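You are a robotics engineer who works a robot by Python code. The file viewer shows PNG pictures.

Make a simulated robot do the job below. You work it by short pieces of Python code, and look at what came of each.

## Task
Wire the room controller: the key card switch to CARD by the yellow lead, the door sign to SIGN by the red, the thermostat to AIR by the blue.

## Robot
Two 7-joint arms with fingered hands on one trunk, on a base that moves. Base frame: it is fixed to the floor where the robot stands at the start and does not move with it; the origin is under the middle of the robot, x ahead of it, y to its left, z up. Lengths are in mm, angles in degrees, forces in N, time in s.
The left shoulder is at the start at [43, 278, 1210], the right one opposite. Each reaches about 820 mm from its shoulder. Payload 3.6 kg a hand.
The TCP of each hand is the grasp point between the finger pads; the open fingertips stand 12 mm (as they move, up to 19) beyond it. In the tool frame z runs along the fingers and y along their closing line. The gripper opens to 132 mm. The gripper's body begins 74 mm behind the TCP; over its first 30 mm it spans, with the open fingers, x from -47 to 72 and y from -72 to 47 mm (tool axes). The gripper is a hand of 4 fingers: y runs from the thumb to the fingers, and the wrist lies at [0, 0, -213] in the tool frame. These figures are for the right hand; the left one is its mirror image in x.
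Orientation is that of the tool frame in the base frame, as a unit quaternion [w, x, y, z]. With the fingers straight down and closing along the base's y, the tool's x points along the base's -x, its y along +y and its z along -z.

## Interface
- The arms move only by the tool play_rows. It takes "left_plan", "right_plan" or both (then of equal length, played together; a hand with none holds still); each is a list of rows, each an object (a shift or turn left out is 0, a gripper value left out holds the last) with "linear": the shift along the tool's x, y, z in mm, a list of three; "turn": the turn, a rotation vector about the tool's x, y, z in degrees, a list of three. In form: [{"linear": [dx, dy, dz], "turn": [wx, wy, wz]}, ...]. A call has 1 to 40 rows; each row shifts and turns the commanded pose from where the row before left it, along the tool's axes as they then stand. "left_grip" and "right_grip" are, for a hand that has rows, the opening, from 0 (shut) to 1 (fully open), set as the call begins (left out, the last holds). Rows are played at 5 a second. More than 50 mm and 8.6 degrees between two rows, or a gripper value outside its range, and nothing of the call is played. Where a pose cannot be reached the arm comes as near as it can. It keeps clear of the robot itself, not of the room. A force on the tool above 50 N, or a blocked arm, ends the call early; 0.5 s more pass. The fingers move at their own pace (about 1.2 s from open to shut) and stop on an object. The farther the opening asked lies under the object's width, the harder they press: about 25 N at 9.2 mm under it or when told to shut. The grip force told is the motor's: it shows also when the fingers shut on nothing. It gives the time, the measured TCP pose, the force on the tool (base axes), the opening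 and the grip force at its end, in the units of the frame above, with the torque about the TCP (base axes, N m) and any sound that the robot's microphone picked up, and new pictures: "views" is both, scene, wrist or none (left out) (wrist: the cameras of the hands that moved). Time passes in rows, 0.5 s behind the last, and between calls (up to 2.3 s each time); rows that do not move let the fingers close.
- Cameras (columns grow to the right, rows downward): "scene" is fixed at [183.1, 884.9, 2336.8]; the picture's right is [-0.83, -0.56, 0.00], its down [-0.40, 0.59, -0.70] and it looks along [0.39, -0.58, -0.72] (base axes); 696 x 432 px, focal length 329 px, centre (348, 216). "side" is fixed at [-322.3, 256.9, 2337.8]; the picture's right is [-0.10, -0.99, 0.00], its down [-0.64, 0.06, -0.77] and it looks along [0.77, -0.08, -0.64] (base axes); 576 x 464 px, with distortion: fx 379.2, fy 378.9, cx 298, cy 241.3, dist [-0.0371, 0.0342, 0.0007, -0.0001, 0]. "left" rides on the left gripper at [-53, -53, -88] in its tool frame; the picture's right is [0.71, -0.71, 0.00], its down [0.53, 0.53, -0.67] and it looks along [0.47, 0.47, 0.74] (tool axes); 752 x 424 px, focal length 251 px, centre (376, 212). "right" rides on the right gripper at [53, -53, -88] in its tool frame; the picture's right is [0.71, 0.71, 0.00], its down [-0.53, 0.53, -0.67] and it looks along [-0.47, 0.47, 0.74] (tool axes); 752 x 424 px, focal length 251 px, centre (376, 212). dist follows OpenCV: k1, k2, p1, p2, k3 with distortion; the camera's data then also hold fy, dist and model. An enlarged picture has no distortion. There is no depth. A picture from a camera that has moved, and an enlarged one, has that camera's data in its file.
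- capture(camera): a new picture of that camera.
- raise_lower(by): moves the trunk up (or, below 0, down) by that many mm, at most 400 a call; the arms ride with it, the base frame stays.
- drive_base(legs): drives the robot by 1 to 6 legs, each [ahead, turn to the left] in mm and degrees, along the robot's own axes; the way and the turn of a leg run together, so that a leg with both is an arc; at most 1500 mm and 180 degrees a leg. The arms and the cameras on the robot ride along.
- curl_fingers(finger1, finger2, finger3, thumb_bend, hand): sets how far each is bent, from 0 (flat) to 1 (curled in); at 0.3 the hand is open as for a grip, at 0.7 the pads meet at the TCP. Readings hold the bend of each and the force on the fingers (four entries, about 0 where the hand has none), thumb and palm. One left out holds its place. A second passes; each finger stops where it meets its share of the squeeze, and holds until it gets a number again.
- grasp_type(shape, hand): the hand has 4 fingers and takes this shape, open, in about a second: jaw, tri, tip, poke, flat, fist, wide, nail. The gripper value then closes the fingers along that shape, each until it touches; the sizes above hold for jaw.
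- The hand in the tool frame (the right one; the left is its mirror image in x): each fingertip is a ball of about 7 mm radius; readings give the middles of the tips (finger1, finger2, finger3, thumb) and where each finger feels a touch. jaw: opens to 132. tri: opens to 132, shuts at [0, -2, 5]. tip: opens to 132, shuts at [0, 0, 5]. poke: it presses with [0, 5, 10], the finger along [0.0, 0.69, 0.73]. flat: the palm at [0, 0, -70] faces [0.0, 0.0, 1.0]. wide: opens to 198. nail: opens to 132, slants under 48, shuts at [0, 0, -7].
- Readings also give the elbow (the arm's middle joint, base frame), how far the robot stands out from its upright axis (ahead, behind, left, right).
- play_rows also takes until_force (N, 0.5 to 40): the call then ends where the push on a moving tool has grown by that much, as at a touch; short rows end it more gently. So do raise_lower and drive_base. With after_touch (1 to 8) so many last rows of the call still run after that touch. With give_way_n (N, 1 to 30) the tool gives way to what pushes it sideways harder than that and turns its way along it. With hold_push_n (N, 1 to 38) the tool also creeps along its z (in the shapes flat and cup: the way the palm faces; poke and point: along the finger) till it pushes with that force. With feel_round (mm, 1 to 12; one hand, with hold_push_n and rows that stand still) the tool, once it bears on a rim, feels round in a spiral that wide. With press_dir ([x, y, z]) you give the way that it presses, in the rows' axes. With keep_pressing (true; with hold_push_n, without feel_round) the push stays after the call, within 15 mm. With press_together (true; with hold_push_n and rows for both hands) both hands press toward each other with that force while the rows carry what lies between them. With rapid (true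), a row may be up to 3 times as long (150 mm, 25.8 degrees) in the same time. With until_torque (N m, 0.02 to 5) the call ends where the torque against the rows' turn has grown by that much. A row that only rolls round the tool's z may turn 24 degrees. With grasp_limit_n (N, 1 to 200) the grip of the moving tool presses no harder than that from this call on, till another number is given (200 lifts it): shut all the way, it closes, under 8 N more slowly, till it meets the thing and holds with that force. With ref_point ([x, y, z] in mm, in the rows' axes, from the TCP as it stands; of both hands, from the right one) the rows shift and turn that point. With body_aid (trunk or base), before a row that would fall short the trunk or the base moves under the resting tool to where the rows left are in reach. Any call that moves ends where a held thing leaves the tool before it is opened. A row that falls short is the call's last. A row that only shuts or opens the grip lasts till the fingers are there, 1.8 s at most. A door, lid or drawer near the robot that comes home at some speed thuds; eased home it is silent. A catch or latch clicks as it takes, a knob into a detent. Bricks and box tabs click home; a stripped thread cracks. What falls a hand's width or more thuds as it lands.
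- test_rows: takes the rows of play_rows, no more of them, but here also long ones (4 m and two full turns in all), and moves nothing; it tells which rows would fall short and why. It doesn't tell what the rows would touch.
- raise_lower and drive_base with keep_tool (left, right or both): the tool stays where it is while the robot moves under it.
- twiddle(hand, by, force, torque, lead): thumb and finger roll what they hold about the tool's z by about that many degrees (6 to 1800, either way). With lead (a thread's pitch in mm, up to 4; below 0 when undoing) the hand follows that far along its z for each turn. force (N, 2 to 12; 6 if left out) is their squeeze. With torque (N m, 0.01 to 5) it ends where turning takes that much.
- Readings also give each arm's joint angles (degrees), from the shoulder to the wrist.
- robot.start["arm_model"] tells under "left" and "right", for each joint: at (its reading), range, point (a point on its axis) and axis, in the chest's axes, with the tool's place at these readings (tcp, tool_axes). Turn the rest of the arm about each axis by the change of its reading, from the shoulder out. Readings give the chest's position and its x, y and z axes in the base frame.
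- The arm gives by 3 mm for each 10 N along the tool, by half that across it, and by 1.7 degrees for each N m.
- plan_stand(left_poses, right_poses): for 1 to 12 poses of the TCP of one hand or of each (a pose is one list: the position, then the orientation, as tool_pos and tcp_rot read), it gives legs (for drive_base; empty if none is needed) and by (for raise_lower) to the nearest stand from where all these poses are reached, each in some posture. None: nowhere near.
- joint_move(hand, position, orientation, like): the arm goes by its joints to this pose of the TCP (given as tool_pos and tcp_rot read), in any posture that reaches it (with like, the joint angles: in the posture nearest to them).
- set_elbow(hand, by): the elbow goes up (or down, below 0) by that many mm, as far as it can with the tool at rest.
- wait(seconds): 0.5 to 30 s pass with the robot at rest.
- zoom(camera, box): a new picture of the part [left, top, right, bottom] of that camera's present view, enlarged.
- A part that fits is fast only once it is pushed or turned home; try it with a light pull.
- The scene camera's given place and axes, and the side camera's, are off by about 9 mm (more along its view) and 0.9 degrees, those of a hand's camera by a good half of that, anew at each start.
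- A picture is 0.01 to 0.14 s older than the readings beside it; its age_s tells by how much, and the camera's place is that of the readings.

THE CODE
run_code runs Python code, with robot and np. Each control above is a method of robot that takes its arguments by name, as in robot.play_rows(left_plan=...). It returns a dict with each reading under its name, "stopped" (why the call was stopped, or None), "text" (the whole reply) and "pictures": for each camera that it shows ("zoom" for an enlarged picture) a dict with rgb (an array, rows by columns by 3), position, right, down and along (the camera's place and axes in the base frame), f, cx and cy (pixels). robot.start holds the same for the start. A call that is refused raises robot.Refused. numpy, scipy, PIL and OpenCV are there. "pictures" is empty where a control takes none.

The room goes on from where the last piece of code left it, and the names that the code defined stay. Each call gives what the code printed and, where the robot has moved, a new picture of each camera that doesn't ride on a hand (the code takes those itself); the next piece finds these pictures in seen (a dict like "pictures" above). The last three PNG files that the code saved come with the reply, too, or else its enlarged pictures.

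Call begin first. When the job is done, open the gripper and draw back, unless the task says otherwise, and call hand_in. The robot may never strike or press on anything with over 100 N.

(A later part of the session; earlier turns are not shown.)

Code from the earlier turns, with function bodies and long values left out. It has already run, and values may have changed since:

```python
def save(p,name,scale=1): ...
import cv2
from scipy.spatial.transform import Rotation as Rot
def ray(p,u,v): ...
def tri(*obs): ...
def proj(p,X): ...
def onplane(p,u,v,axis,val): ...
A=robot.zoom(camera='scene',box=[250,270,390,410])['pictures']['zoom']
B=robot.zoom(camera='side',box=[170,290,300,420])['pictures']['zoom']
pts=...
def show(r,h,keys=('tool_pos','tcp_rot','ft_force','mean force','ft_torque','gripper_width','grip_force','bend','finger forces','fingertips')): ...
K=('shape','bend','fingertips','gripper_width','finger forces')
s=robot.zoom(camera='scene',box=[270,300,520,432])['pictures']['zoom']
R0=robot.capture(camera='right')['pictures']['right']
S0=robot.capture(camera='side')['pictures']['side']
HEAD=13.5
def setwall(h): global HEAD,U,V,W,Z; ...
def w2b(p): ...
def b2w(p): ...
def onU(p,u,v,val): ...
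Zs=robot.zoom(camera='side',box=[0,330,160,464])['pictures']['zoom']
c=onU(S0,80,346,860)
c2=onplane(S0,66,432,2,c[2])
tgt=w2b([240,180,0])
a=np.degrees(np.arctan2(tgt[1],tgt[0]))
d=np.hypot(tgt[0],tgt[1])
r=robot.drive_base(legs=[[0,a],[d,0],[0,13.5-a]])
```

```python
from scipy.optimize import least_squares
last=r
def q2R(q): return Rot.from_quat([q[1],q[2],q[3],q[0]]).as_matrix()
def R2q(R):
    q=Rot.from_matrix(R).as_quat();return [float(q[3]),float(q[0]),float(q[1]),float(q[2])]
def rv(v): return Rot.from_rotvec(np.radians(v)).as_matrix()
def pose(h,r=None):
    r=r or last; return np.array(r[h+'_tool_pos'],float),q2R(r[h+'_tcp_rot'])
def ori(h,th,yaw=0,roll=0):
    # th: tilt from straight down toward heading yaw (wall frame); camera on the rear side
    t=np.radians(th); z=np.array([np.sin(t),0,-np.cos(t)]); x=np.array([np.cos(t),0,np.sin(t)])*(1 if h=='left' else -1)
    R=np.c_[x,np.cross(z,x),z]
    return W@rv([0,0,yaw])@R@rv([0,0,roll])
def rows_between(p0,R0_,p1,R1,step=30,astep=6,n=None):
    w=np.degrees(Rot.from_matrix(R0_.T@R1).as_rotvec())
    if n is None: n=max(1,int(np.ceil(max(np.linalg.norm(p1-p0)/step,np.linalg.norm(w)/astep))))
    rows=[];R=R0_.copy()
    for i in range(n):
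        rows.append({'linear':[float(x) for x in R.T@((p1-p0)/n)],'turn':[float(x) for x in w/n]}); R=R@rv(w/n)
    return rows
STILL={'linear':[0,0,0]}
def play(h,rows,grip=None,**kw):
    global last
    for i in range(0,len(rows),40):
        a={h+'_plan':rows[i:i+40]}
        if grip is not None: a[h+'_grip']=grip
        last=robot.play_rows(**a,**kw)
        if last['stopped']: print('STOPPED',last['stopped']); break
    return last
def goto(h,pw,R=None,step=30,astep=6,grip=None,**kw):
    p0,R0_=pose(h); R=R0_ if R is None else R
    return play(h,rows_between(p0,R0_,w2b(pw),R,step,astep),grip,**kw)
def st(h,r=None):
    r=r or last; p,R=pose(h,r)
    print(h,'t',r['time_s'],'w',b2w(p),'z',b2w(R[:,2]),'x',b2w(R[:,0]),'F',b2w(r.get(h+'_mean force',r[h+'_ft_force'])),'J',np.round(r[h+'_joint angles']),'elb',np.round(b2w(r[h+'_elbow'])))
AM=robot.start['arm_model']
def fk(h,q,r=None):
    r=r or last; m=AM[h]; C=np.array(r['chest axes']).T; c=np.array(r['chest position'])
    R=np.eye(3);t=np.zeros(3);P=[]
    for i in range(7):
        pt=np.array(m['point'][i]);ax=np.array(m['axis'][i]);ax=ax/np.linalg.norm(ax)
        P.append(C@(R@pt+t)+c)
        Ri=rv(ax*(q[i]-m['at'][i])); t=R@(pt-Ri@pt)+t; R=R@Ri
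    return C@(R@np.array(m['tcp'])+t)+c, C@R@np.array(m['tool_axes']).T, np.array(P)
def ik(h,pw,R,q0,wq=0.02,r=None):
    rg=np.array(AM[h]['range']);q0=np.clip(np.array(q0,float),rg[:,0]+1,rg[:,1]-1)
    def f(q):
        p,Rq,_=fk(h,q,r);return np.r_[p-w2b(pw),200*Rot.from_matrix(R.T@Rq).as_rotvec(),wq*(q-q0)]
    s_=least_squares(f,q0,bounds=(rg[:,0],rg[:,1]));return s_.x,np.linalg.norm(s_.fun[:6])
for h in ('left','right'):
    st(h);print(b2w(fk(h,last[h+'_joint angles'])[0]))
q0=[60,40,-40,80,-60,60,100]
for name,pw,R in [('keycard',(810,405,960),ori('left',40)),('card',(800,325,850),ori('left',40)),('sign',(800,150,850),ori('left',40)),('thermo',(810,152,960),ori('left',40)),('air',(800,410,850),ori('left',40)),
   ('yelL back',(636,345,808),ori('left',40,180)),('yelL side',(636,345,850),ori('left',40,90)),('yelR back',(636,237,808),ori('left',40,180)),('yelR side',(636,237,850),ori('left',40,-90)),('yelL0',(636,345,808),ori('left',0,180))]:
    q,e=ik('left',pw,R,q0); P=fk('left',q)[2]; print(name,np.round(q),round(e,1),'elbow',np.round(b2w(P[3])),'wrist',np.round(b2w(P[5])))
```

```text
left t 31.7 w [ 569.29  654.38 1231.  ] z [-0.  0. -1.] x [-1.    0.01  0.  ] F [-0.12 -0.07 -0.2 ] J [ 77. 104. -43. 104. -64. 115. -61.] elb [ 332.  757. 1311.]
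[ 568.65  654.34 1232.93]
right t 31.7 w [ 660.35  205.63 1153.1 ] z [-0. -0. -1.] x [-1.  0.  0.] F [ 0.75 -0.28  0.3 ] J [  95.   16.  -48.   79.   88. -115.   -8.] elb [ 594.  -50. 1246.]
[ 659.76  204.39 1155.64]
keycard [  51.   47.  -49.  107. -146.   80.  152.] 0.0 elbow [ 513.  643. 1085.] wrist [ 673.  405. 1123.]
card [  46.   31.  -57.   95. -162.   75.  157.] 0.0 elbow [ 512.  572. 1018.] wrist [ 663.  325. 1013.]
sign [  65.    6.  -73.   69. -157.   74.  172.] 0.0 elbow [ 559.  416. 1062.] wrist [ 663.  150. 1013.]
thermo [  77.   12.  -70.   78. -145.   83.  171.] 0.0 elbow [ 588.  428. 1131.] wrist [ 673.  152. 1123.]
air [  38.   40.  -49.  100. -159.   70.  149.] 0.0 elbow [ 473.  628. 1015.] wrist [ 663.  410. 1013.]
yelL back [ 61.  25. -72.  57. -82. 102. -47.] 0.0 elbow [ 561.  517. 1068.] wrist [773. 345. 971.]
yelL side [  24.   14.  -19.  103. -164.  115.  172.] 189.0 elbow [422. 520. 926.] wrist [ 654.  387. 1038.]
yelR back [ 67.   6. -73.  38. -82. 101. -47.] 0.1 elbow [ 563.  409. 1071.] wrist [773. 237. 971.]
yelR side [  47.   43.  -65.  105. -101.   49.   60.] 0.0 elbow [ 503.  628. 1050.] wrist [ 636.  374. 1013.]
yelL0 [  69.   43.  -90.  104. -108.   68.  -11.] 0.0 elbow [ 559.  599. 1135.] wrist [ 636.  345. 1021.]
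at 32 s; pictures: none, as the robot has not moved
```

```python
last=robot.curl_fingers(finger3=0.3,finger2=0.3,thumb_bend=0.3,hand='right')
last=robot.curl_fingers(finger3=0.3,hand='right')
last=robot.grasp_type(shape='jaw',hand='right')
last=robot.wait(seconds=1); show(last,'right',K)
VIEWS=[]
def snap(h,name=None,scale=1,keep=True):
    r=robot.capture(camera=h);p=r['pictures'][h];p['hand']=h
    if keep: VIEWS.append(p)
    if name: save(p,name,scale)
    return p
p=snap('right','a.png',1.5)
goto('right',(620,180,1000),ori('right',10)); play('right',[STILL]*3); st('right')
p=snap('right','b.png',1.5)
print(robot.capture(camera='right').keys())
```

```text
t 36.1 stopped None
  shape: jaw | bend: [0.3, 0.3, 0.3, 0.3] | fingertips: [[71.8, -0.2, 4.9], [0.4, 73.3, 4.7], [-73.1, -0.4, 4.6], [-0.2, -73.4, 6.3]] | gripper_width: 131.4 | finger forces: [0.1, 0.0, 0.0, 0.0, 0.0, 0.1]
right t 38.3 w [ 620.02  179.42 1000.3 ] z [ 0.18  0.   -0.98] x [-0.98  0.   -0.17] F [-0.06  0.12 -0.13] J [ 89.  26. -73. 108.  80. -91.   9.] elb [ 597. -109. 1215.]
dict_keys(['stopped', 'text', 'taken', 'pictures'])
at 38 s; pictures: scene, side, a.png, b.png
```

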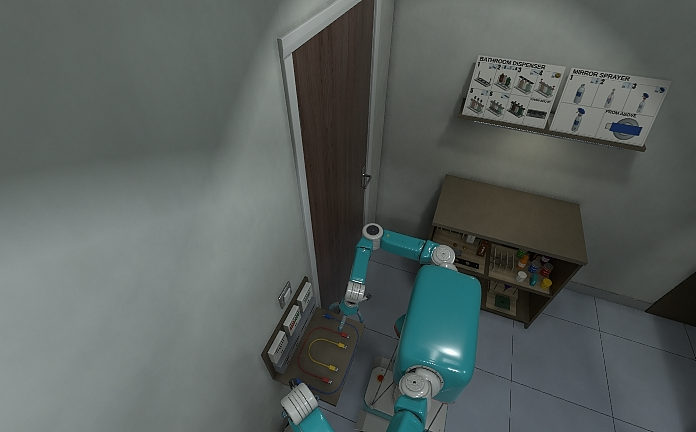

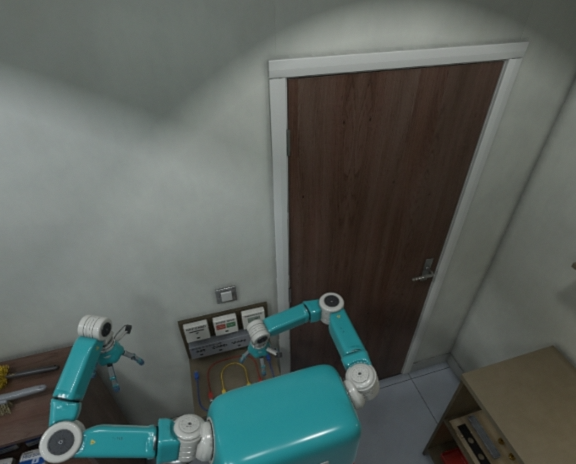

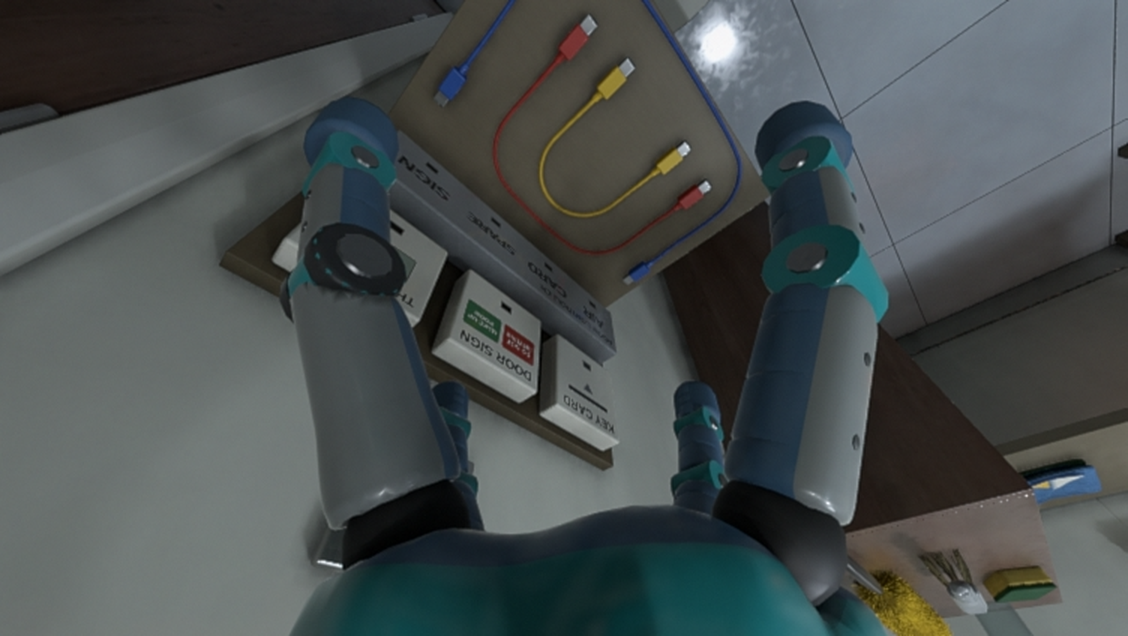

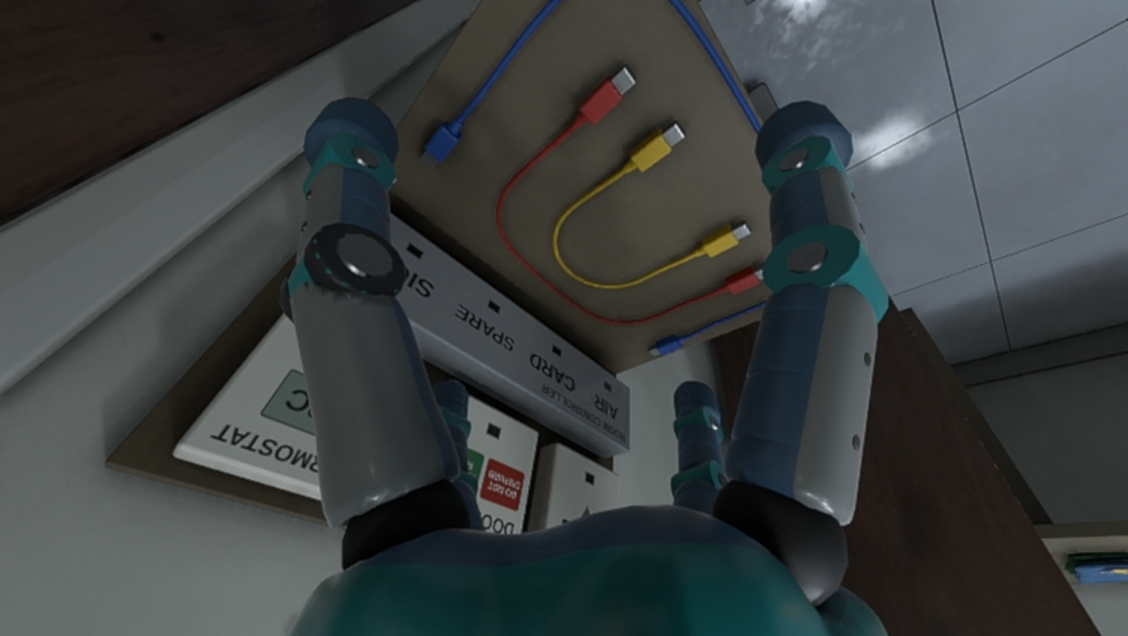

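```python
def zoomat(cam,pw,half=40,p=None):
    p=p or robot.capture(camera=cam)['pictures'][cam]
    c=proj(p,w2b(pw)); H,Wd=p['rgb'].shape[:2]; hx=half*Wd/H
    cx=np.clip(c[0],hx,Wd-hx);cy=np.clip(c[1],half,H-half)
    z=robot.zoom(camera=cam,box=[int(cx-hx),int(cy-half),int(cx+hx),int(cy+half)])['pictures']['zoom'];z['hand']=cam;return z
z=robot.zoom(camera='right',box=[360,35,485,125])['pictures']['zoom'];save(z,'a.png',1.5);print(z['rgb'].shape,z['f'],z['cx'],z['cy'])
z=robot.zoom(camera='right',box=[260,150,385,220])['pictures']['zoom'];save(z,'b.png',1.5)
z=robot.zoom(camera='right',box=[300,260,425,330])['pictures']['zoom'];save(z,'c.png',1.5)
```

```text
(424, 752, 3) 1181.6 156.9 833.9
at 38 s; pictures: a.png, b.png, c.png
```

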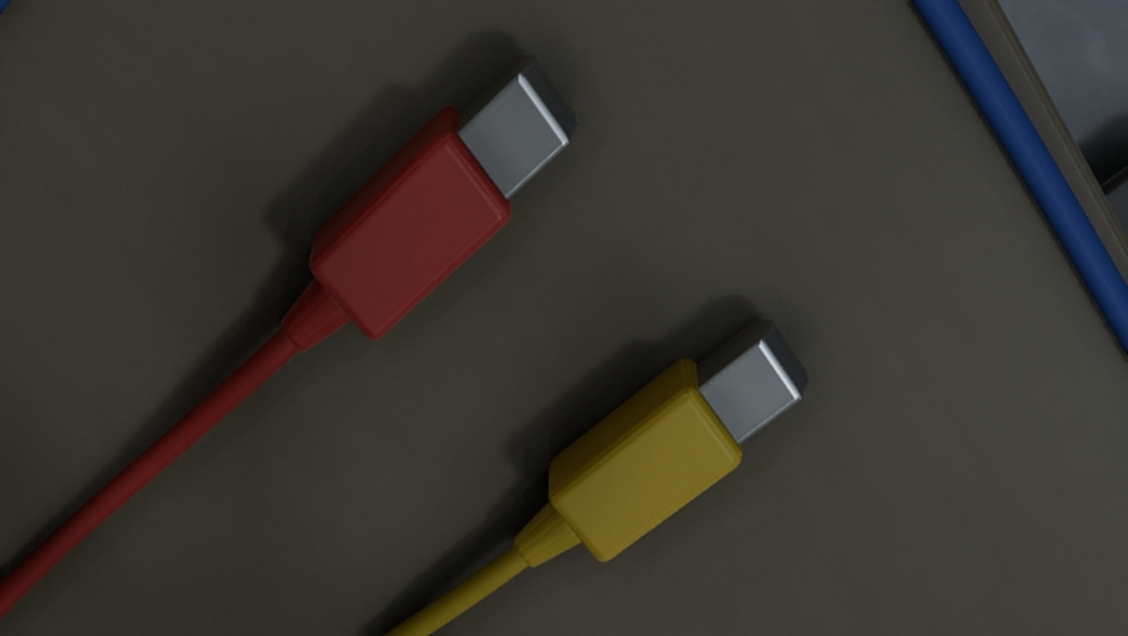

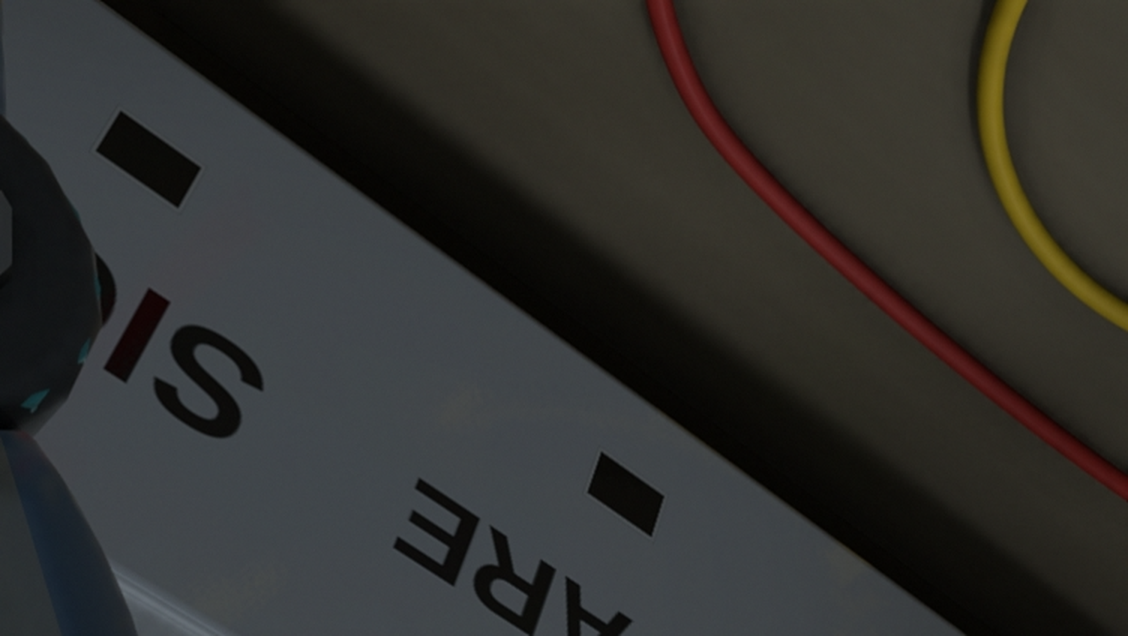

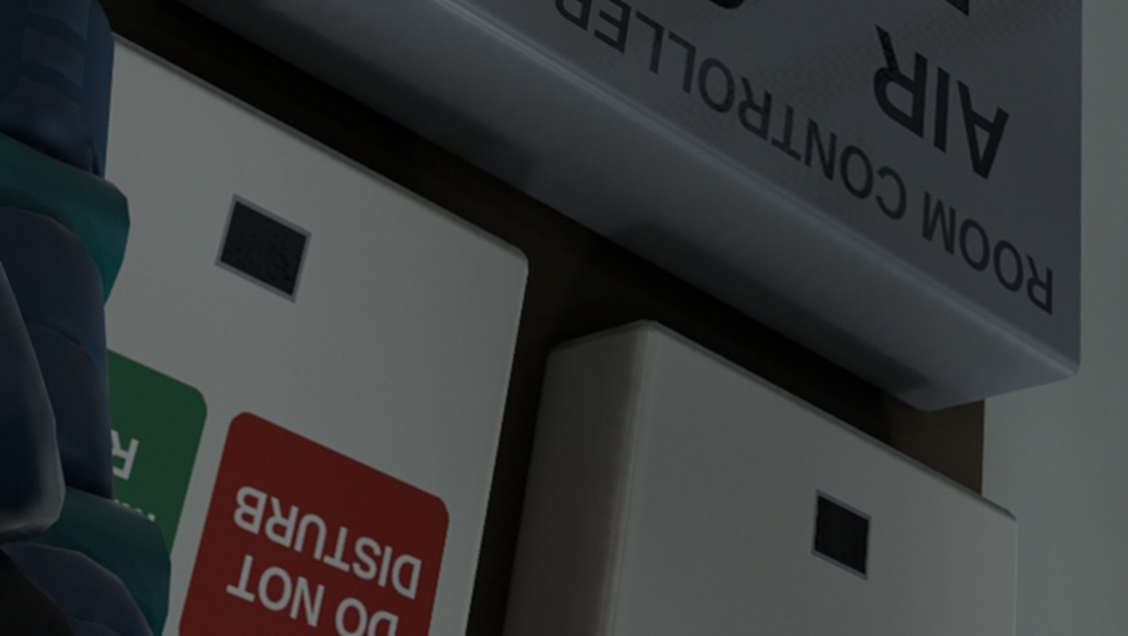

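```python
pa,pb=VIEWS[0],VIEWS[1]
obs0={'SIGN':((288,111),(276,167)),'SPARE':((331,147),(329,204)),'CARD':((365,178),(371,233)),'AIR':((395,203),(405,257)),'DOOR':((338,205),(329,287)),'KEY':((391,244),(393,319))}
SOCK={}
for k,(a,b) in obs0.items():
    x,e=tri((pa,*a),(pb,*b));SOCK[k]=b2w(x);print(k,SOCK[k],e)
SOCK['THERMO']=2*SOCK['DOOR']-SOCK['KEY']
def find_sock(z,pw,tol=9,dbg=None):
    # rectify on the face plane, find the dark rectangle, return the pixel of its centre
    S=8;hw=22;g=np.arange(-hw*S,hw*S+1)/S
    vv,zz=np.meshgrid(-g,-g);P=np.stack([np.zeros_like(vv),vv,zz],-1)+np.array(pw)
    D=P@W.T-z['position'];dep=D@z['along']
    mx=(z['cx']+z['f']*(D@z['right'])/dep-0.5).astype(np.float32);my=(z['cy']+z['f']*(D@z['down'])/dep-0.5).astype(np.float32)
    im=cv2.remap(z['rgb'],mx,my,cv2.INTER_LINEAR,borderValue=(255,0,255))
    gr=cv2.GaussianBlur(im.astype(np.float32).mean(2),(0,0),1.0)
    if dbg is not None: dbg.append(im)
    bg=np.median(gr); lo=np.percentile(gr,1.5); m=(gr<(bg+lo)/2).astype(np.uint8)
    n,lab,stt,cen=cv2.connectedComponentsWithStats(m)
    best=None
    for i in range(1,n):
        w_,h_,ar=stt[i,2]/S,stt[i,3]/S,stt[i,4]/S/S
        off=np.linalg.norm(cen[i]-hw*S)/S
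        if 11<w_<18 and 6<h_<12 and ar>0.85*w_*h_ and off<tol: best=(cen[i],w_,h_,ar)
    if best is None: return None
    X=np.array(pw)+np.array([0,-(best[0][0]/S-hw),-(best[0][1]/S-hw)])
    return proj(z,W@X),best[1:]
OBS=[]
def survey(h,names=None,dbg=None):
    p=snap(h);out=[]
    for k in names or SOCK:
        c=proj(p,w2b(SOCK[k]))
        if not(20<c[0]<732 and 20<c[1]<404): continue
        z=zoomat(h,SOCK[k],38,p);f=find_sock(z,SOCK[k],dbg=dbg)
        if f is not None:
            OBS.append(dict(h=h,k=k,cam={a:b for a,b in z.items() if a!='rgb'},uv=f[0],view=len(VIEWS)-1));out.append((k,round(f[1][0],1),round(f[1][1],1)))
    print(h,out)
dbg=[];survey('right',dbg=dbg);save(np.hstack(dbg),'a.png',0.6)
```

```text
SIGN [804.9  156.55 844.22] [1.0, 1.0]
SPARE [806.18 241.82 844.65] [1.3, 1.3]
CARD [814.19 330.48 838.88] [0.4, 0.4]
AIR [815.22 416.67 840.05] [0.8, 0.8]
DOOR [823.48 286.01 947.84] [1.3, 1.3]
KEY [827.53 410.63 948.02] [0.6, 0.6]
right [('SIGN', np.float64(12.8), np.float64(9.0)), ('SPARE', np.float64(12.6), np.float64(8.9)), ('CARD', np.float64(12.8), np.float64(9.1)), ('AIR', np.float64(12.5), np.float64(9.0)), ('DOOR', np.float64(12.9), np.float64(9.2)), ('KEY', np.float64(13.0), np.float64(9.4))]
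at 38 s; pictures: a.png
```

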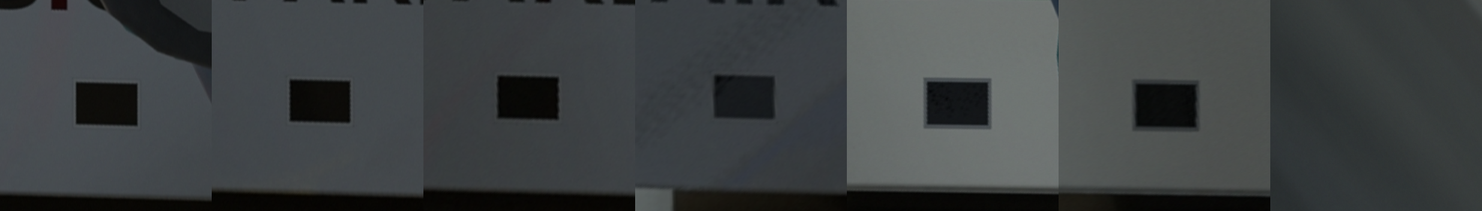

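```python
def testto(h,pw,R):
    p0,R0_=pose(h); rows=rows_between(p0,R0_,w2b(pw),R,200,30)
    return robot.test_rows(**{h+'_plan':rows})
print(testto('right',(620,200,980),ori('right',30,-30))['text'])
for pw,R in [((620,200,980),ori('right',25,-35)),((640,280,960),ori('right',25,-50)),((660,330,950),ori('right',35,-20)),((660,200,930),ori('right',40,10)),((660,120,950),ori('right',20,10)),((680,200,960),ori('right',0,-20))]:
    t=testto('right',pw,R)['text']; print(t[:150])
```

```text
every row is in reach
right fingertips at the last pose, as now bent (base frame): [[500.0, 357.0, 939.0], [580.0, 409.0, 975.0], [620.0, 321.0, 1012.0], [539.0, 269.0, 975.0]]
every row is in reach
right fingertips at the last pose, as now bent (base frame): [[498.0, 363.0, 945.0], [586.0, 407.0, 975.0], [621.0, 315.0, 1006.
right hand would fall short: row 2 (row 2: the arm would meet the robot's body; short by 15.0 mm and 6.0 degrees; the last pose is in reach with the t
right hand would fall short: row 2 (row 2: the arm would meet the robot's body; short by 39.0 mm and 8.0 degrees; no clear posture reaches the last po
every row is in reach
right fingertips at the last pose, as now bent (base frame): [[548.0, 329.0, 879.0], [570.0, 418.0, 926.0], [650.0, 373.0, 973.0
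every row is in reach
right fingertips at the last pose, as now bent (base frame): [[554.0, 245.0, 920.0], [587.0, 339.0, 945.0], [679.0, 300.0, 970.0
every row is in reach
right fingertips at the last pose, as now bent (base frame): [[544.0, 362.0, 955.0], [624.0, 427.0, 955.0], [688.0, 346.0, 955.0
at 38 s; pictures: scene, side
```

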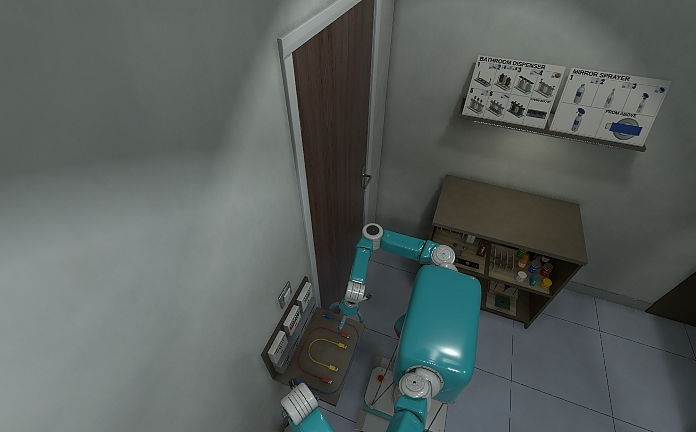

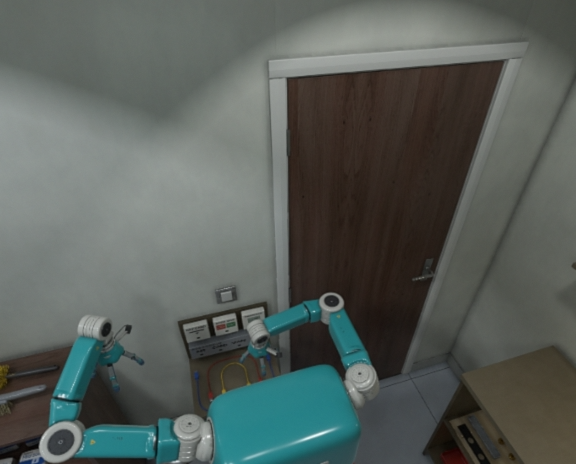

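```python
def safe_goto(h,pw,R,**kw):
    p0,R0_=pose(h); rows=rows_between(p0,R0_,w2b(pw),R,40,8)
    t=robot.test_rows(**{h+'_plan':rows[:40]})['text']
    if not t.startswith('every row'): print('SKIP',pw,t[:400]); return False
    goto(h,pw,R,**kw); return True
for pw,R in [((650,200,980),ori('right',20,-35)),((680,200,960),ori('right',0,-20)),((700,280,950),ori('right',15,0,30)),((700,330,950),ori('right',25,10,50)),((690,220,930),ori('right',40,10,20)),((680,120,950),ori('right',20,10)),((690,130,940),ori('right',25,30,70)),((700,170,930),ori('right',40,40,40))]:
    if safe_goto('right',pw,R):
        play('right',[STILL]*3); st('right'); survey('right')
save(VIEWS[-1],'a.png');save(VIEWS[-2],'b.png');save(VIEWS[-4],'c.png')
```

```text
right t 40.8 w [650.86 200.81 978.8 ] z [ 0.28 -0.2  -0.94] x [-0.77  0.54 -0.34] F [ 0.12  0.06 -0.16] J [ 91.  14. -78.  93.  74. -99.  41.] elb [ 595.  -45. 1204.]
right [('SIGN', np.float64(12.6), np.float64(8.9)), ('SPARE', np.float64(12.5), np.float64(8.9)), ('CARD', np.float64(12.6), np.float64(8.9)), ('DOOR', np.float64(12.9), np.float64(9.1)), ('THERMO', np.float64(13.0), np.float64(9.0))]
right t 42.9 w [679.2  199.35 961.1 ] z [ 0.    0.01 -1.  ] x [-0.94  0.34 -0.  ] F [-0.12 -0.06  0.08] J [ 84.  18. -72.  82.  83. -90.  10.] elb [ 597.  -78. 1179.]
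right [('SIGN', np.float64(12.8), np.float64(9.0)), ('SPARE', np.float64(12.5), np.float64(9.0)), ('CARD', np.float64(12.8), np.float64(9.1)), ('DOOR', np.float64(12.8), np.float64(9.1))]
right t 44.6 w [702.34 279.87 951.4 ] z [ 0.26 -0.   -0.97] x [-0.84  0.49 -0.22] F [ 0.01 -0.1  -0.3 ] J [ 88.   4. -76.  71.  70. -85.  24.] elb [ 582.    0. 1179.]
right [('SPARE', np.float64(12.5), np.float64(8.8)), ('CARD', np.float64(12.8), np.float64(9.0)), ('AIR', np.float64(12.4), np.float64(8.9)), ('DOOR', np.float64(12.9), np.float64(9.1)), ('THERMO', np.float64(13.1), np.float64(9.1))]
right t 46.3 w [699.63 330.71 949.  ] z [ 0.42  0.07 -0.9 ] x [-0.7   0.65 -0.28] F [ 0.29 -0.21  0.  ] J [ 89.  -2. -77.  70.  59. -81.  41.] elb [ 570.   29. 1171.]
right [('SIGN', np.float64(12.9), np.float64(8.9)), ('SPARE', np.float64(12.5), np.float64(8.6)), ('CARD', np.float64(12.9), np.float64(9.0)), ('KEY', np.float64(12.6), np.float64(8.9)), ('THERMO', np.float64(13.1), np.float64(9.0))]
right t 48.6 w [688.11 219.74 929.3 ] z [ 0.63  0.11 -0.77] x [-0.77  0.22 -0.6 ] F [-0.27  0.2  -0.15] J [ 90.  18. -94. 106.  42. -78.  37.] elb [ 597.  -71. 1195.]
right [('SPARE', np.float64(12.5), np.float64(8.9)), ('CARD', np.float64(12.6), np.float64(9.0)), ('AIR', np.float64(12.4), np.float64(9.0)), ('DOOR', np.float64(12.8), np.float64(9.1)), ('KEY', np.float64(12.2), np.float64(8.6))]
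right t 50.9 w [680.59 119.01 949.1 ] z [ 0.34  0.06 -0.94] x [-0.92 -0.16 -0.35] F [-0.1  -0.09  0.03] J [ 93.  38. -93. 112.  69. -68.  -0.] elb [ 585. -165. 1250.]
right [('SIGN', np.float64(12.6), np.float64(9.0)), ('SPARE', np.float64(12.2), np.float64(8.9)), ('CARD', np.float64(12.4), np.float64(9.1)), ('AIR', np.float64(12.0), np.float64(9.1)), ('DOOR', np.float64(12.8), np.float64(9.2)), ('KEY', np.float64(12.1), np.float64(8.9))]
right t 53.8 w [689.11 130.54 939.1 ] z [ 0.36  0.21 -0.91] x [-0.74  0.66 -0.14] F [ 0.13 -0.2  -0.15] J [ 83.  40. -85. 113.  61. -66.  47.] elb [ 580. -193. 1202.]
right [('SIGN', np.float64(12.5), np.float64(8.8)), ('SPARE', np.float64(12.2), np.float64(8.8)), ('KEY', np.float64(12.5), np.float64(9.1)), ('THERMO', np.float64(12.9), np.float64(9.0))]
right t 56.3 w [700.79 170.62 931.1 ] z [ 0.5   0.41 -0.77] x [-0.86  0.12 -0.49] F [ 0.09  0.01 -0.16] J [ 82.  39. -93. 114.  38. -52.  24.] elb [ 582. -190. 1197.]
right [('SIGN', np.float64(12.9), np.float64(9.1)), ('SPARE', np.float64(12.5), np.float64(8.9)), ('CARD', np.float64(12.8), np.float64(9.2)), ('AIR', np.float64(12.5), np.float64(9.1)), ('DOOR', np.float64(13.0), np.float64(9.1)), ('KEY', np.float64(12.9), np.float64(9.4))]
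at 56 s; pictures: scene, side, a.png, b.png, c.png
```

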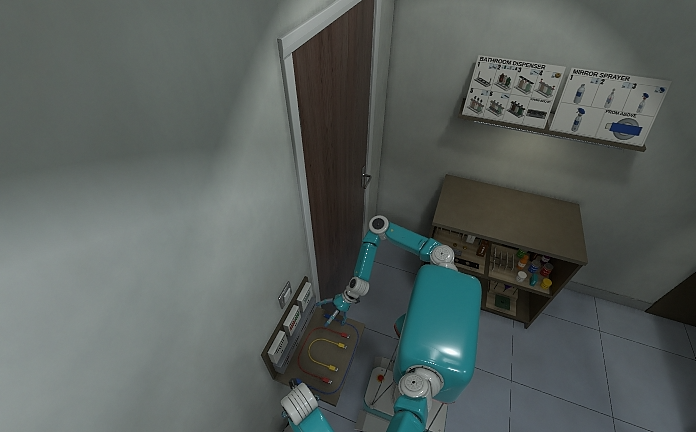

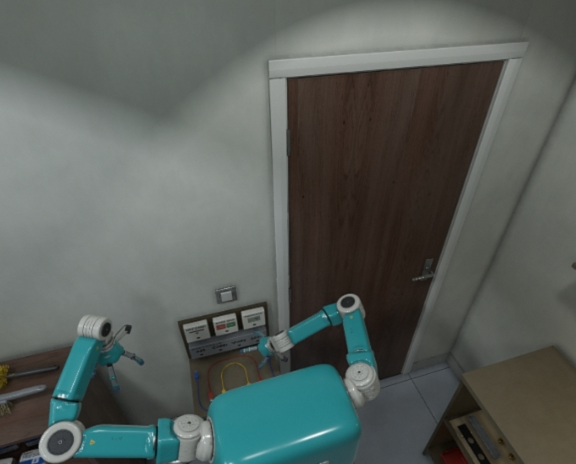

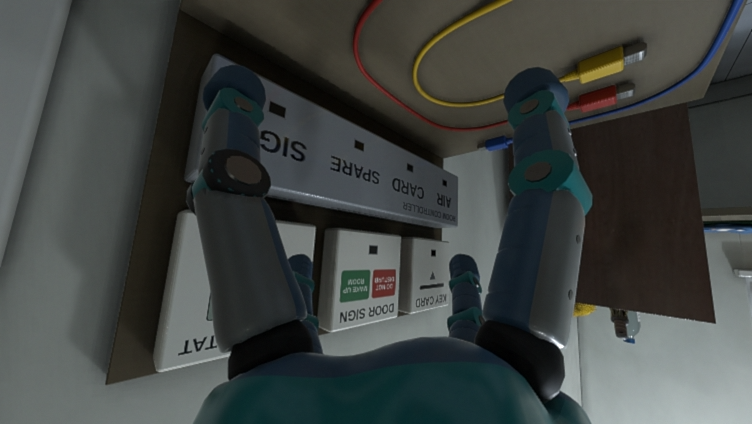

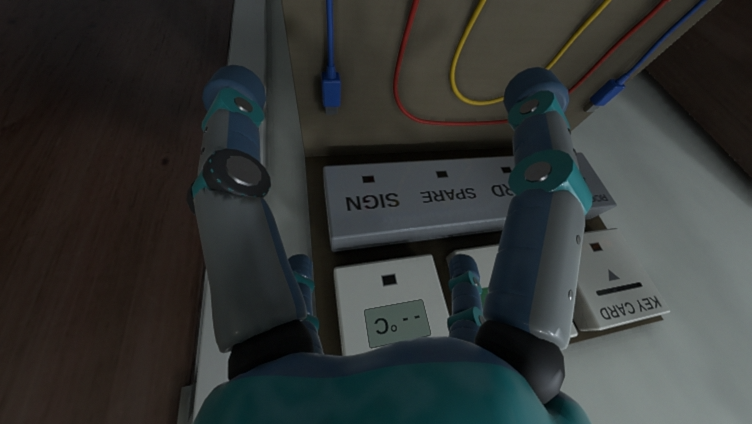

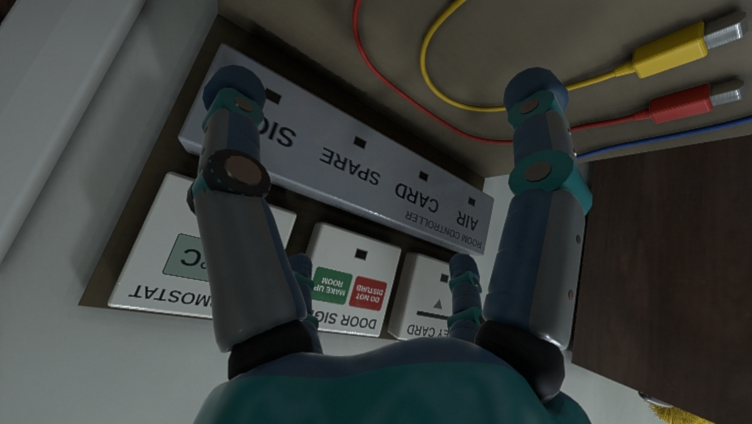

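```python
CAL={'left':np.zeros(6),'right':np.zeros(6)}
def corr(p,c=None,h=None):
    c=CAL[h or p['hand']] if c is None else c
    M=np.c_[p['right'],p['down'],p['along']]; u_,_,vt=np.linalg.svd(M);M=u_@vt
    M2=M@rv(c[3:]); q=dict(p); q.update(position=p['position']+M@c[:3],right=M2[:,0],down=M2[:,1],along=M2[:,2]); return q
def bundle(pervw=True,sp=0.4,sr=0.08):
    names=list(SOCK);vs=sorted({o['view'] for o in OBS})
    def unpack(x): return {'left':x[:6],'right':x[6:12]},dict(zip(names,x[12:33].reshape(7,3))),dict(zip(vs,x[33:].reshape(-1,6)))
    def f(x):
        c,S_,dv=unpack(x);res=[]
        for o in OBS:
            q=corr(o['cam'],c[o['h']]+dv[o['view']]*pervw); res+=list((proj(q,W@S_[o['k']])-o['uv'])/q['f']/0.0005)
        res+=list(x[:12]/np.array([4,4,4,.6,.6,.6]*2))
        for v in vs: res+=list(dv[v]/np.array([sp]*3+[sr]*3))
        return np.array(res)
    x0=np.r_[CAL['left'],CAL['right'],np.concatenate([SOCK[k] for k in names]),np.zeros(6*len(vs))]
    s_=least_squares(f,x0,loss='soft_l1',f_scale=2); c,S_,dv=unpack(s_.x)
    cov=np.linalg.inv(s_.jac.T@s_.jac);sd=np.sqrt(np.diag(cov))
    print('rms(0.5mrad units)',np.sqrt(np.mean(s_.fun[:2*len(OBS)]**2)),'max',np.abs(s_.fun[:2*len(OBS)]).max());print('cal',c,'sd',sd[:12])
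    for i,k in enumerate(names): print(k,S_[k],sd[12+3*i:15+3*i])
    print('per view rms',np.sqrt(np.mean(np.array(list(dv.values()))**2,0)))
    return c,S_,dv
c,S_,dv=bundle(False)
c,S_,dv=bundle(True)
```

```text
rms(0.5mrad units) 3.9968581775257053 max 17.37776320103073
cal {'left': array([0., 0., 0., 0., 0., 0.]), 'right': array([-4.49, -1.25, -8.7 , -0.1 ,  0.35, -0.37])} sd [4.   4.   4.   0.6  0.6  0.6  0.33 0.35 0.22 0.05 0.05 0.03]
SIGN [804.93 151.   847.73] [0.18 0.18 0.3 ]
SPARE [806.31 237.18 847.89] [0.18 0.19 0.27]
CARD [807.68 322.88 848.03] [0.26 0.23 0.28]
AIR [808.44 407.9  848.32] [0.49 0.72 0.42]
DOOR [819.63 279.38 953.21] [0.42 0.31 0.27]
KEY [822.26 404.7  952.62] [0.38 0.33 0.24]
THERMO [818.   154.91 953.37] [0.45 0.26 0.27]
per view rms [0. 0. 0. 0. 0. 0.]
rms(0.5mrad units) 0.3567653921472656 max 1.3776060107001877
cal {'left': array([0., 0., 0., 0., 0., 0.]), 'right': array([-4.16, -0.96, -7.88,  0.17,  0.21, -0.21])} sd [4.   4.   4.   0.6  0.6  0.6  0.73 0.89 0.93 0.13 0.1  0.14]
SIGN [804.47 150.46 846.73] [0.65 0.64 0.89]
SPARE [806.5  236.57 846.53] [0.63 0.64 0.85]
CARD [808.48 322.54 846.36] [0.7  0.73 0.87]
AIR [810.41 408.28 846.24] [0.86 0.99 0.96]
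DOOR [821.09 279.44 951.67] [0.67 0.69 0.8 ]
KEY [824.19 404.39 951.17] [0.88 0.92 0.85]
THERMO [818.54 154.53 951.92] [0.68 0.69 0.83]
per view rms [0.37 0.31 0.5  0.04 0.05 0.03]
at 56 s; pictures: none, as the robot has not moved
```

```python
CAL.update(c); Sb={k:W@v for k,v in S_.items()}; setwall(12.2); SOCK={k:b2w(v) for k,v in Sb.items()}; print(SOCK)
safe_goto('right',(630,0,1030),ori('right',20,30)); st('right'); st('left')
q,e=ik('left',(590,560,1200),ori('left',35,0),[70,70,-50,110,50,-90,-20]); print(q,e,b2w(fk('left',q)[2][3]))
qa=np.array(last['left_joint angles'])
for t in np.linspace(0,1,9):
    p_,R_,P=fk('left',qa+(q-qa)*t); print(np.round(b2w(p_)),np.round(b2w(P[5])),np.round(b2w(P[3])))
```

```text
{'SIGN': array([800.85, 168.67, 846.73]), 'SPARE': array([800.92, 254.81, 846.53]), 'CARD': array([800.96, 340.8 , 846.36]), 'AIR': array([800.94, 426.56, 846.24]), 'DOOR': array([814.54, 298.  , 951.67]), 'KEY': array([814.81, 422.98, 951.17]), 'THERMO': array([814.82, 173.07, 951.92])}
right t 58.5 w [ 631.75   -0.11 1029.5 ] z [ 0.29  0.18 -0.94] x [-0.81 -0.47 -0.35] F [-0.42  0.91  0.3 ] J [ 109.   73. -105.  135.   83.  -53.  -33.] elb [ 484. -291. 1343.]
left t 58.5 w [ 552.6  667.8 1230.6] z [-0.  0. -1.] x [-1.   -0.02  0.  ] F [ 0.5  -0.52  0.2 ] J [ 74. 103. -40. 104. -64. 116. -61.] elb [ 316.  764. 1309.]
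[  40.48   79.18   10.83  136.05   90.47 -109.35  -34.62] 0.022822713073409797 [ 376.64  766.98 1193.88]
[ 553.  668. 1232.] [ 553.  668. 1445.] [ 317.  764. 1309.]
[ 594.  531. 1260.] [ 553.  641. 1438.] [ 330.  764. 1301.]
[ 599.  429. 1346.] [ 549.  618. 1430.] [ 342.  765. 1291.]
[ 604.  397. 1447.] [ 542.  599. 1421.] [ 353.  765. 1278.]
[ 636.  426. 1510.] [ 531.  584. 1412.] [ 362.  766. 1264.]
[ 683.  475. 1496.] [ 518.  573. 1404.] [ 369.  766. 1249.]
[ 708.  512. 1411.] [ 503.  565. 1394.] [ 374.  767. 1231.]
[ 677.  533. 1295.] [ 486.  561. 1385.] [ 376.  767. 1213.]
[ 590.  560. 1200.] [ 468.  560. 1374.] [ 377.  767. 1194.]
at 59 s; pictures: scene, side
```

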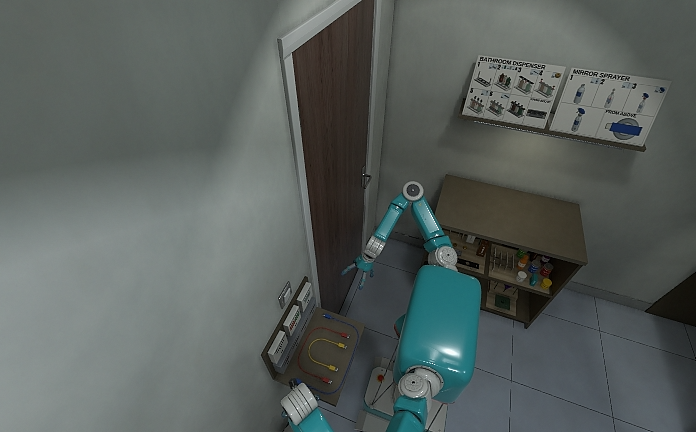

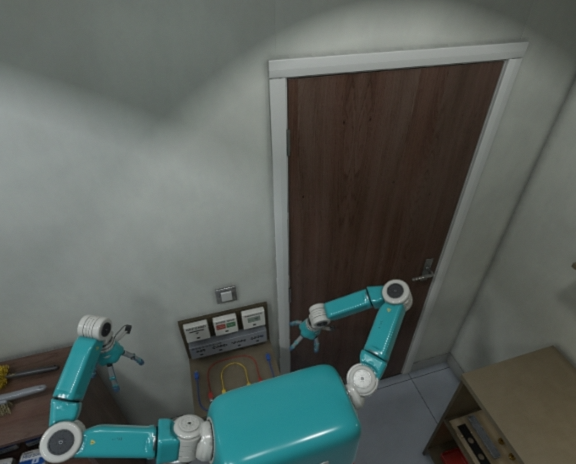

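```python
def jmove(h,q):
    global last
    p_,R_,P=fk(h,q)
    last=robot.joint_move(hand=h,position=[float(x) for x in p_],orientation=R2q(R_),like=[float(x) for x in q]); st(h)
    if last['stopped']: print('STOPPED',last['stopped'])
for t in (0.2,0.4,0.62,0.8,1.0):
    jmove('left',qa+(q-qa)*t)
```

```text
left t 60.9 w [ 599.89  462.98 1305.9 ] z [ 0.22 -0.77 -0.6 ] x [-0.95 -0.04 -0.31] F [-0.09  0.53  0.8 ] J [ 68.  98. -30. 110. -33.  71. -56.] elb [ 339.  762. 1295.]
left t 62.6 w [ 607.99  399.64 1464.  ] z [ 0.32 -0.92  0.21] x [-0.95 -0.32  0.01] F [ 0.17 -0.14  0.  ] J [ 59.  92. -17. 117.  -6.  26. -47.] elb [ 359.  769. 1271.]
left t 64.4 w [ 681.74  473.42 1499.1 ] z [ 0.77 -0.47  0.44] x [-0.59 -0.24  0.77] F [ 0.07 -0.63  0.6 ] J [ 54.  90. -10. 124.  31. -23. -43.] elb [ 365.  766. 1256.]
left t 66.3 w [ 703.    522.54 1364.4 ] z [ 0.97 -0.2  -0.12] x [ 0.12 -0.01  0.99] F [-0.11 -0.49  0.3 ] J [ 17. 122.  11. 128.  56. -30. -12.] elb [ 266.  735. 1370.]
left t 68.6 w [ 590.43  561.2  1199.6 ] z [ 0.57  0.   -0.82] x [0.82 0.   0.57] F [ 0.66 -0.25 -0.4 ] J [ 37.  90.  10. 135.  95. -99. -35.] elb [ 338.  776. 1230.]
at 69 s; pictures: scene, side
```

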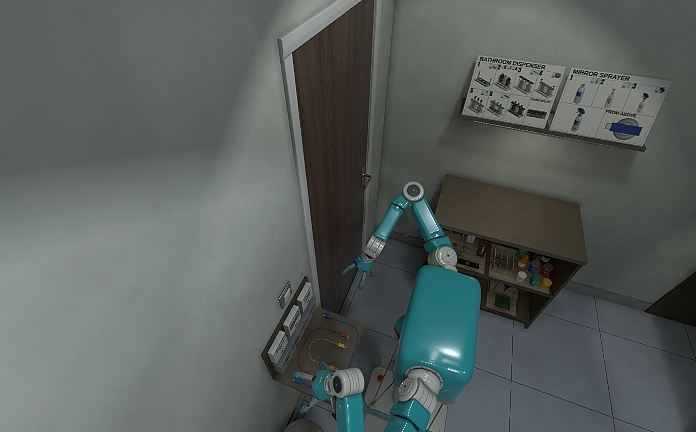

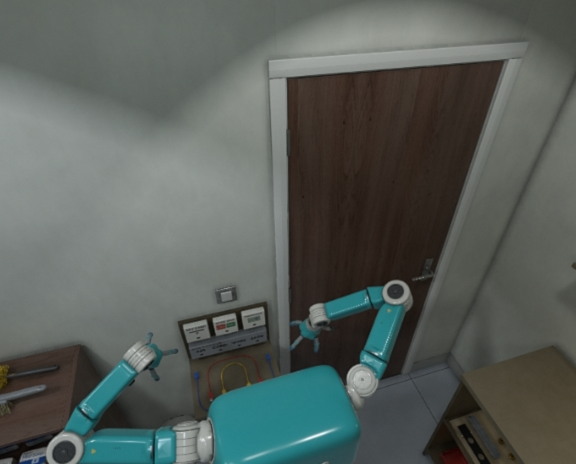

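```python
def survey(h,names=None,dbg=None):
    p=snap(h);out=[]
    for k in names or SOCK:
        c=proj(p,w2b(SOCK[k]))
        if not(20<c[0]<732 and 20<c[1]<404): continue
        z=zoomat(h,SOCK[k],38,p);f=find_sock(z,SOCK[k],tol=12,dbg=dbg)
        if f is not None:
            OBS.append(dict(h=h,k=k,cam={a:b for a,b in z.items() if a!='rgb'},uv=f[0],view=len(VIEWS)-1));out.append(k)
    print(h,out)
for pw,R in [((630,430,1050),ori('left',15,0)),((650,400,980),ori('left',20,35)),((680,400,960),ori('left',0,20)),((690,320,950),ori('left',15,0,-30)),((690,260,950),ori('left',25,-10,-50)),((690,370,930),ori('left',40,-10,-20)),((680,470,950),ori('left',20,-10)),((680,450,940),ori('left',25,-30,-70)),((690,420,930),ori('left',40,-40,-40))]:
    if safe_goto('left',pw,R):
        play('left',[STILL]*3); st('left'); survey('left')
save(VIEWS[-1],'a.png');save(VIEWS[-7],'b.png');save(VIEWS[-4],'c.png')
c,S_,dv=bundle(True)
```

```text
left t 71.3 w [ 630.64  428.71 1049.6 ] z [ 0.26 -0.   -0.96] x [ 0.96 -0.    0.26] F [-0.03  0.2   0.33] J [ 67.  63. -47. 130.  81. -99. -14.] elb [ 490.  697. 1191.]
left ['SIGN', 'SPARE', 'CARD', 'AIR', 'DOOR', 'KEY', 'THERMO']
left t 73.6 w [648.68 400.46 980.3 ] z [ 0.28  0.2  -0.94] x [0.77 0.54 0.34] F [-0.23 -0.01  0.24] J [  72.   51.  -67.  124.   67. -102.   28.] elb [ 533.  643. 1176.]
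left ['CARD', 'AIR', 'KEY']
left t 75.7 w [680.91 398.61 960.7 ] z [ 0.   -0.01 -1.  ] x [ 0.94  0.34 -0.  ] F [ 0.25 -0.08 -0.22] J [ 69.  52. -62. 105.  83. -92.  -6.] elb [ 529.  648. 1167.]
left ['SPARE', 'CARD', 'AIR', 'DOOR']
left t 77.5 w [690.69 320.79 949.3 ] z [ 0.26  0.01 -0.97] x [0.84 0.5  0.23] F [ 0.15  0.18 -0.21] J [ 71.  41. -66. 110.  65. -91.  19.] elb [ 556.  594. 1148.]
left ['SIGN', 'SPARE', 'CARD', 'AIR', 'DOOR']
left t 79.2 w [689.14 260.14 951.1 ] z [ 0.42 -0.08 -0.91] x [0.71 0.65 0.27] F [-0.23 -0.09 -0.04] J [ 71.  34. -68. 113.  53. -89.  38.] elb [ 567.  565. 1130.]
left ['SIGN', 'SPARE', 'CARD', 'DOOR']
left t 81.5 w [689.16 370.02 929.7 ] z [ 0.63 -0.11 -0.77] x [0.77 0.21 0.61] F [ 0.22 -0.06  0.07] J [ 65.  56. -80. 129.  30. -74.  16.] elb [ 506.  676. 1153.]
left ['SIGN', 'SPARE', 'CARD', 'AIR', 'DOOR']
left t 83.8 w [681.11 469.57 949.3 ] z [ 0.34 -0.07 -0.94] x [ 0.93 -0.16  0.34] F [ 0.22  0.2  -0.15] J [ 75.  73. -83. 123.  68. -63. -29.] elb [ 462.  719. 1232.]
left ['SIGN', 'SPARE', 'CARD', 'AIR', 'DOOR', 'THERMO']
left t 86.8 w [679.77 451.03 939.5 ] z [ 0.36 -0.21 -0.91] x [0.74 0.65 0.15] F [ 0.2  -0.22  0.02] J [ 65.  74. -76. 123.  66. -56.  19.] elb [ 451.  728. 1208.]
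left ['CARD', 'AIR', 'KEY', 'THERMO']
left t 89.4 w [690.94 420.38 929.7 ] z [ 0.5  -0.41 -0.77] x [0.86 0.12 0.5 ] F [ 0.03 -0.08  0.13] J [ 61.  74. -79. 124.  50. -36. -10.] elb [ 441.  735. 1199.]
left ['SIGN', 'SPARE', 'CARD', 'AIR', 'DOOR', 'KEY', 'THERMO']
rms(0.5mrad units) 0.32798421121905647 max 1.684465689340776
cal {'left': array([-3.04, -4.78, -1.2 , -0.16, -0.04,  0.37]), 'right': array([-3.9 , -1.3 , -8.89,  0.12,  0.21, -0.14])} sd [0.57 0.65 0.66 0.1  0.08 0.09 0.57 0.66 0.66 0.09 0.08 0.09]
SIGN [800.91 168.52 846.23] [0.47 0.5  0.61]
SPARE [801.12 255.09 846.06] [0.44 0.44 0.58]
CARD [801.34 341.61 845.9 ] [0.44 0.43 0.59]
AIR [801.55 428.11 845.74] [0.48 0.48 0.61]
DOOR [815.17 298.54 951.64] [0.41 0.43 0.54]
KEY [815.5  424.32 951.36] [0.47 0.48 0.57]
THERMO [814.9  172.82 951.91] [0.48 0.51 0.58]
per view rms [0.4  0.28 0.49 0.04 0.06 0.04]
at 89 s; pictures: scene, side, a.png, b.png, c.png
```

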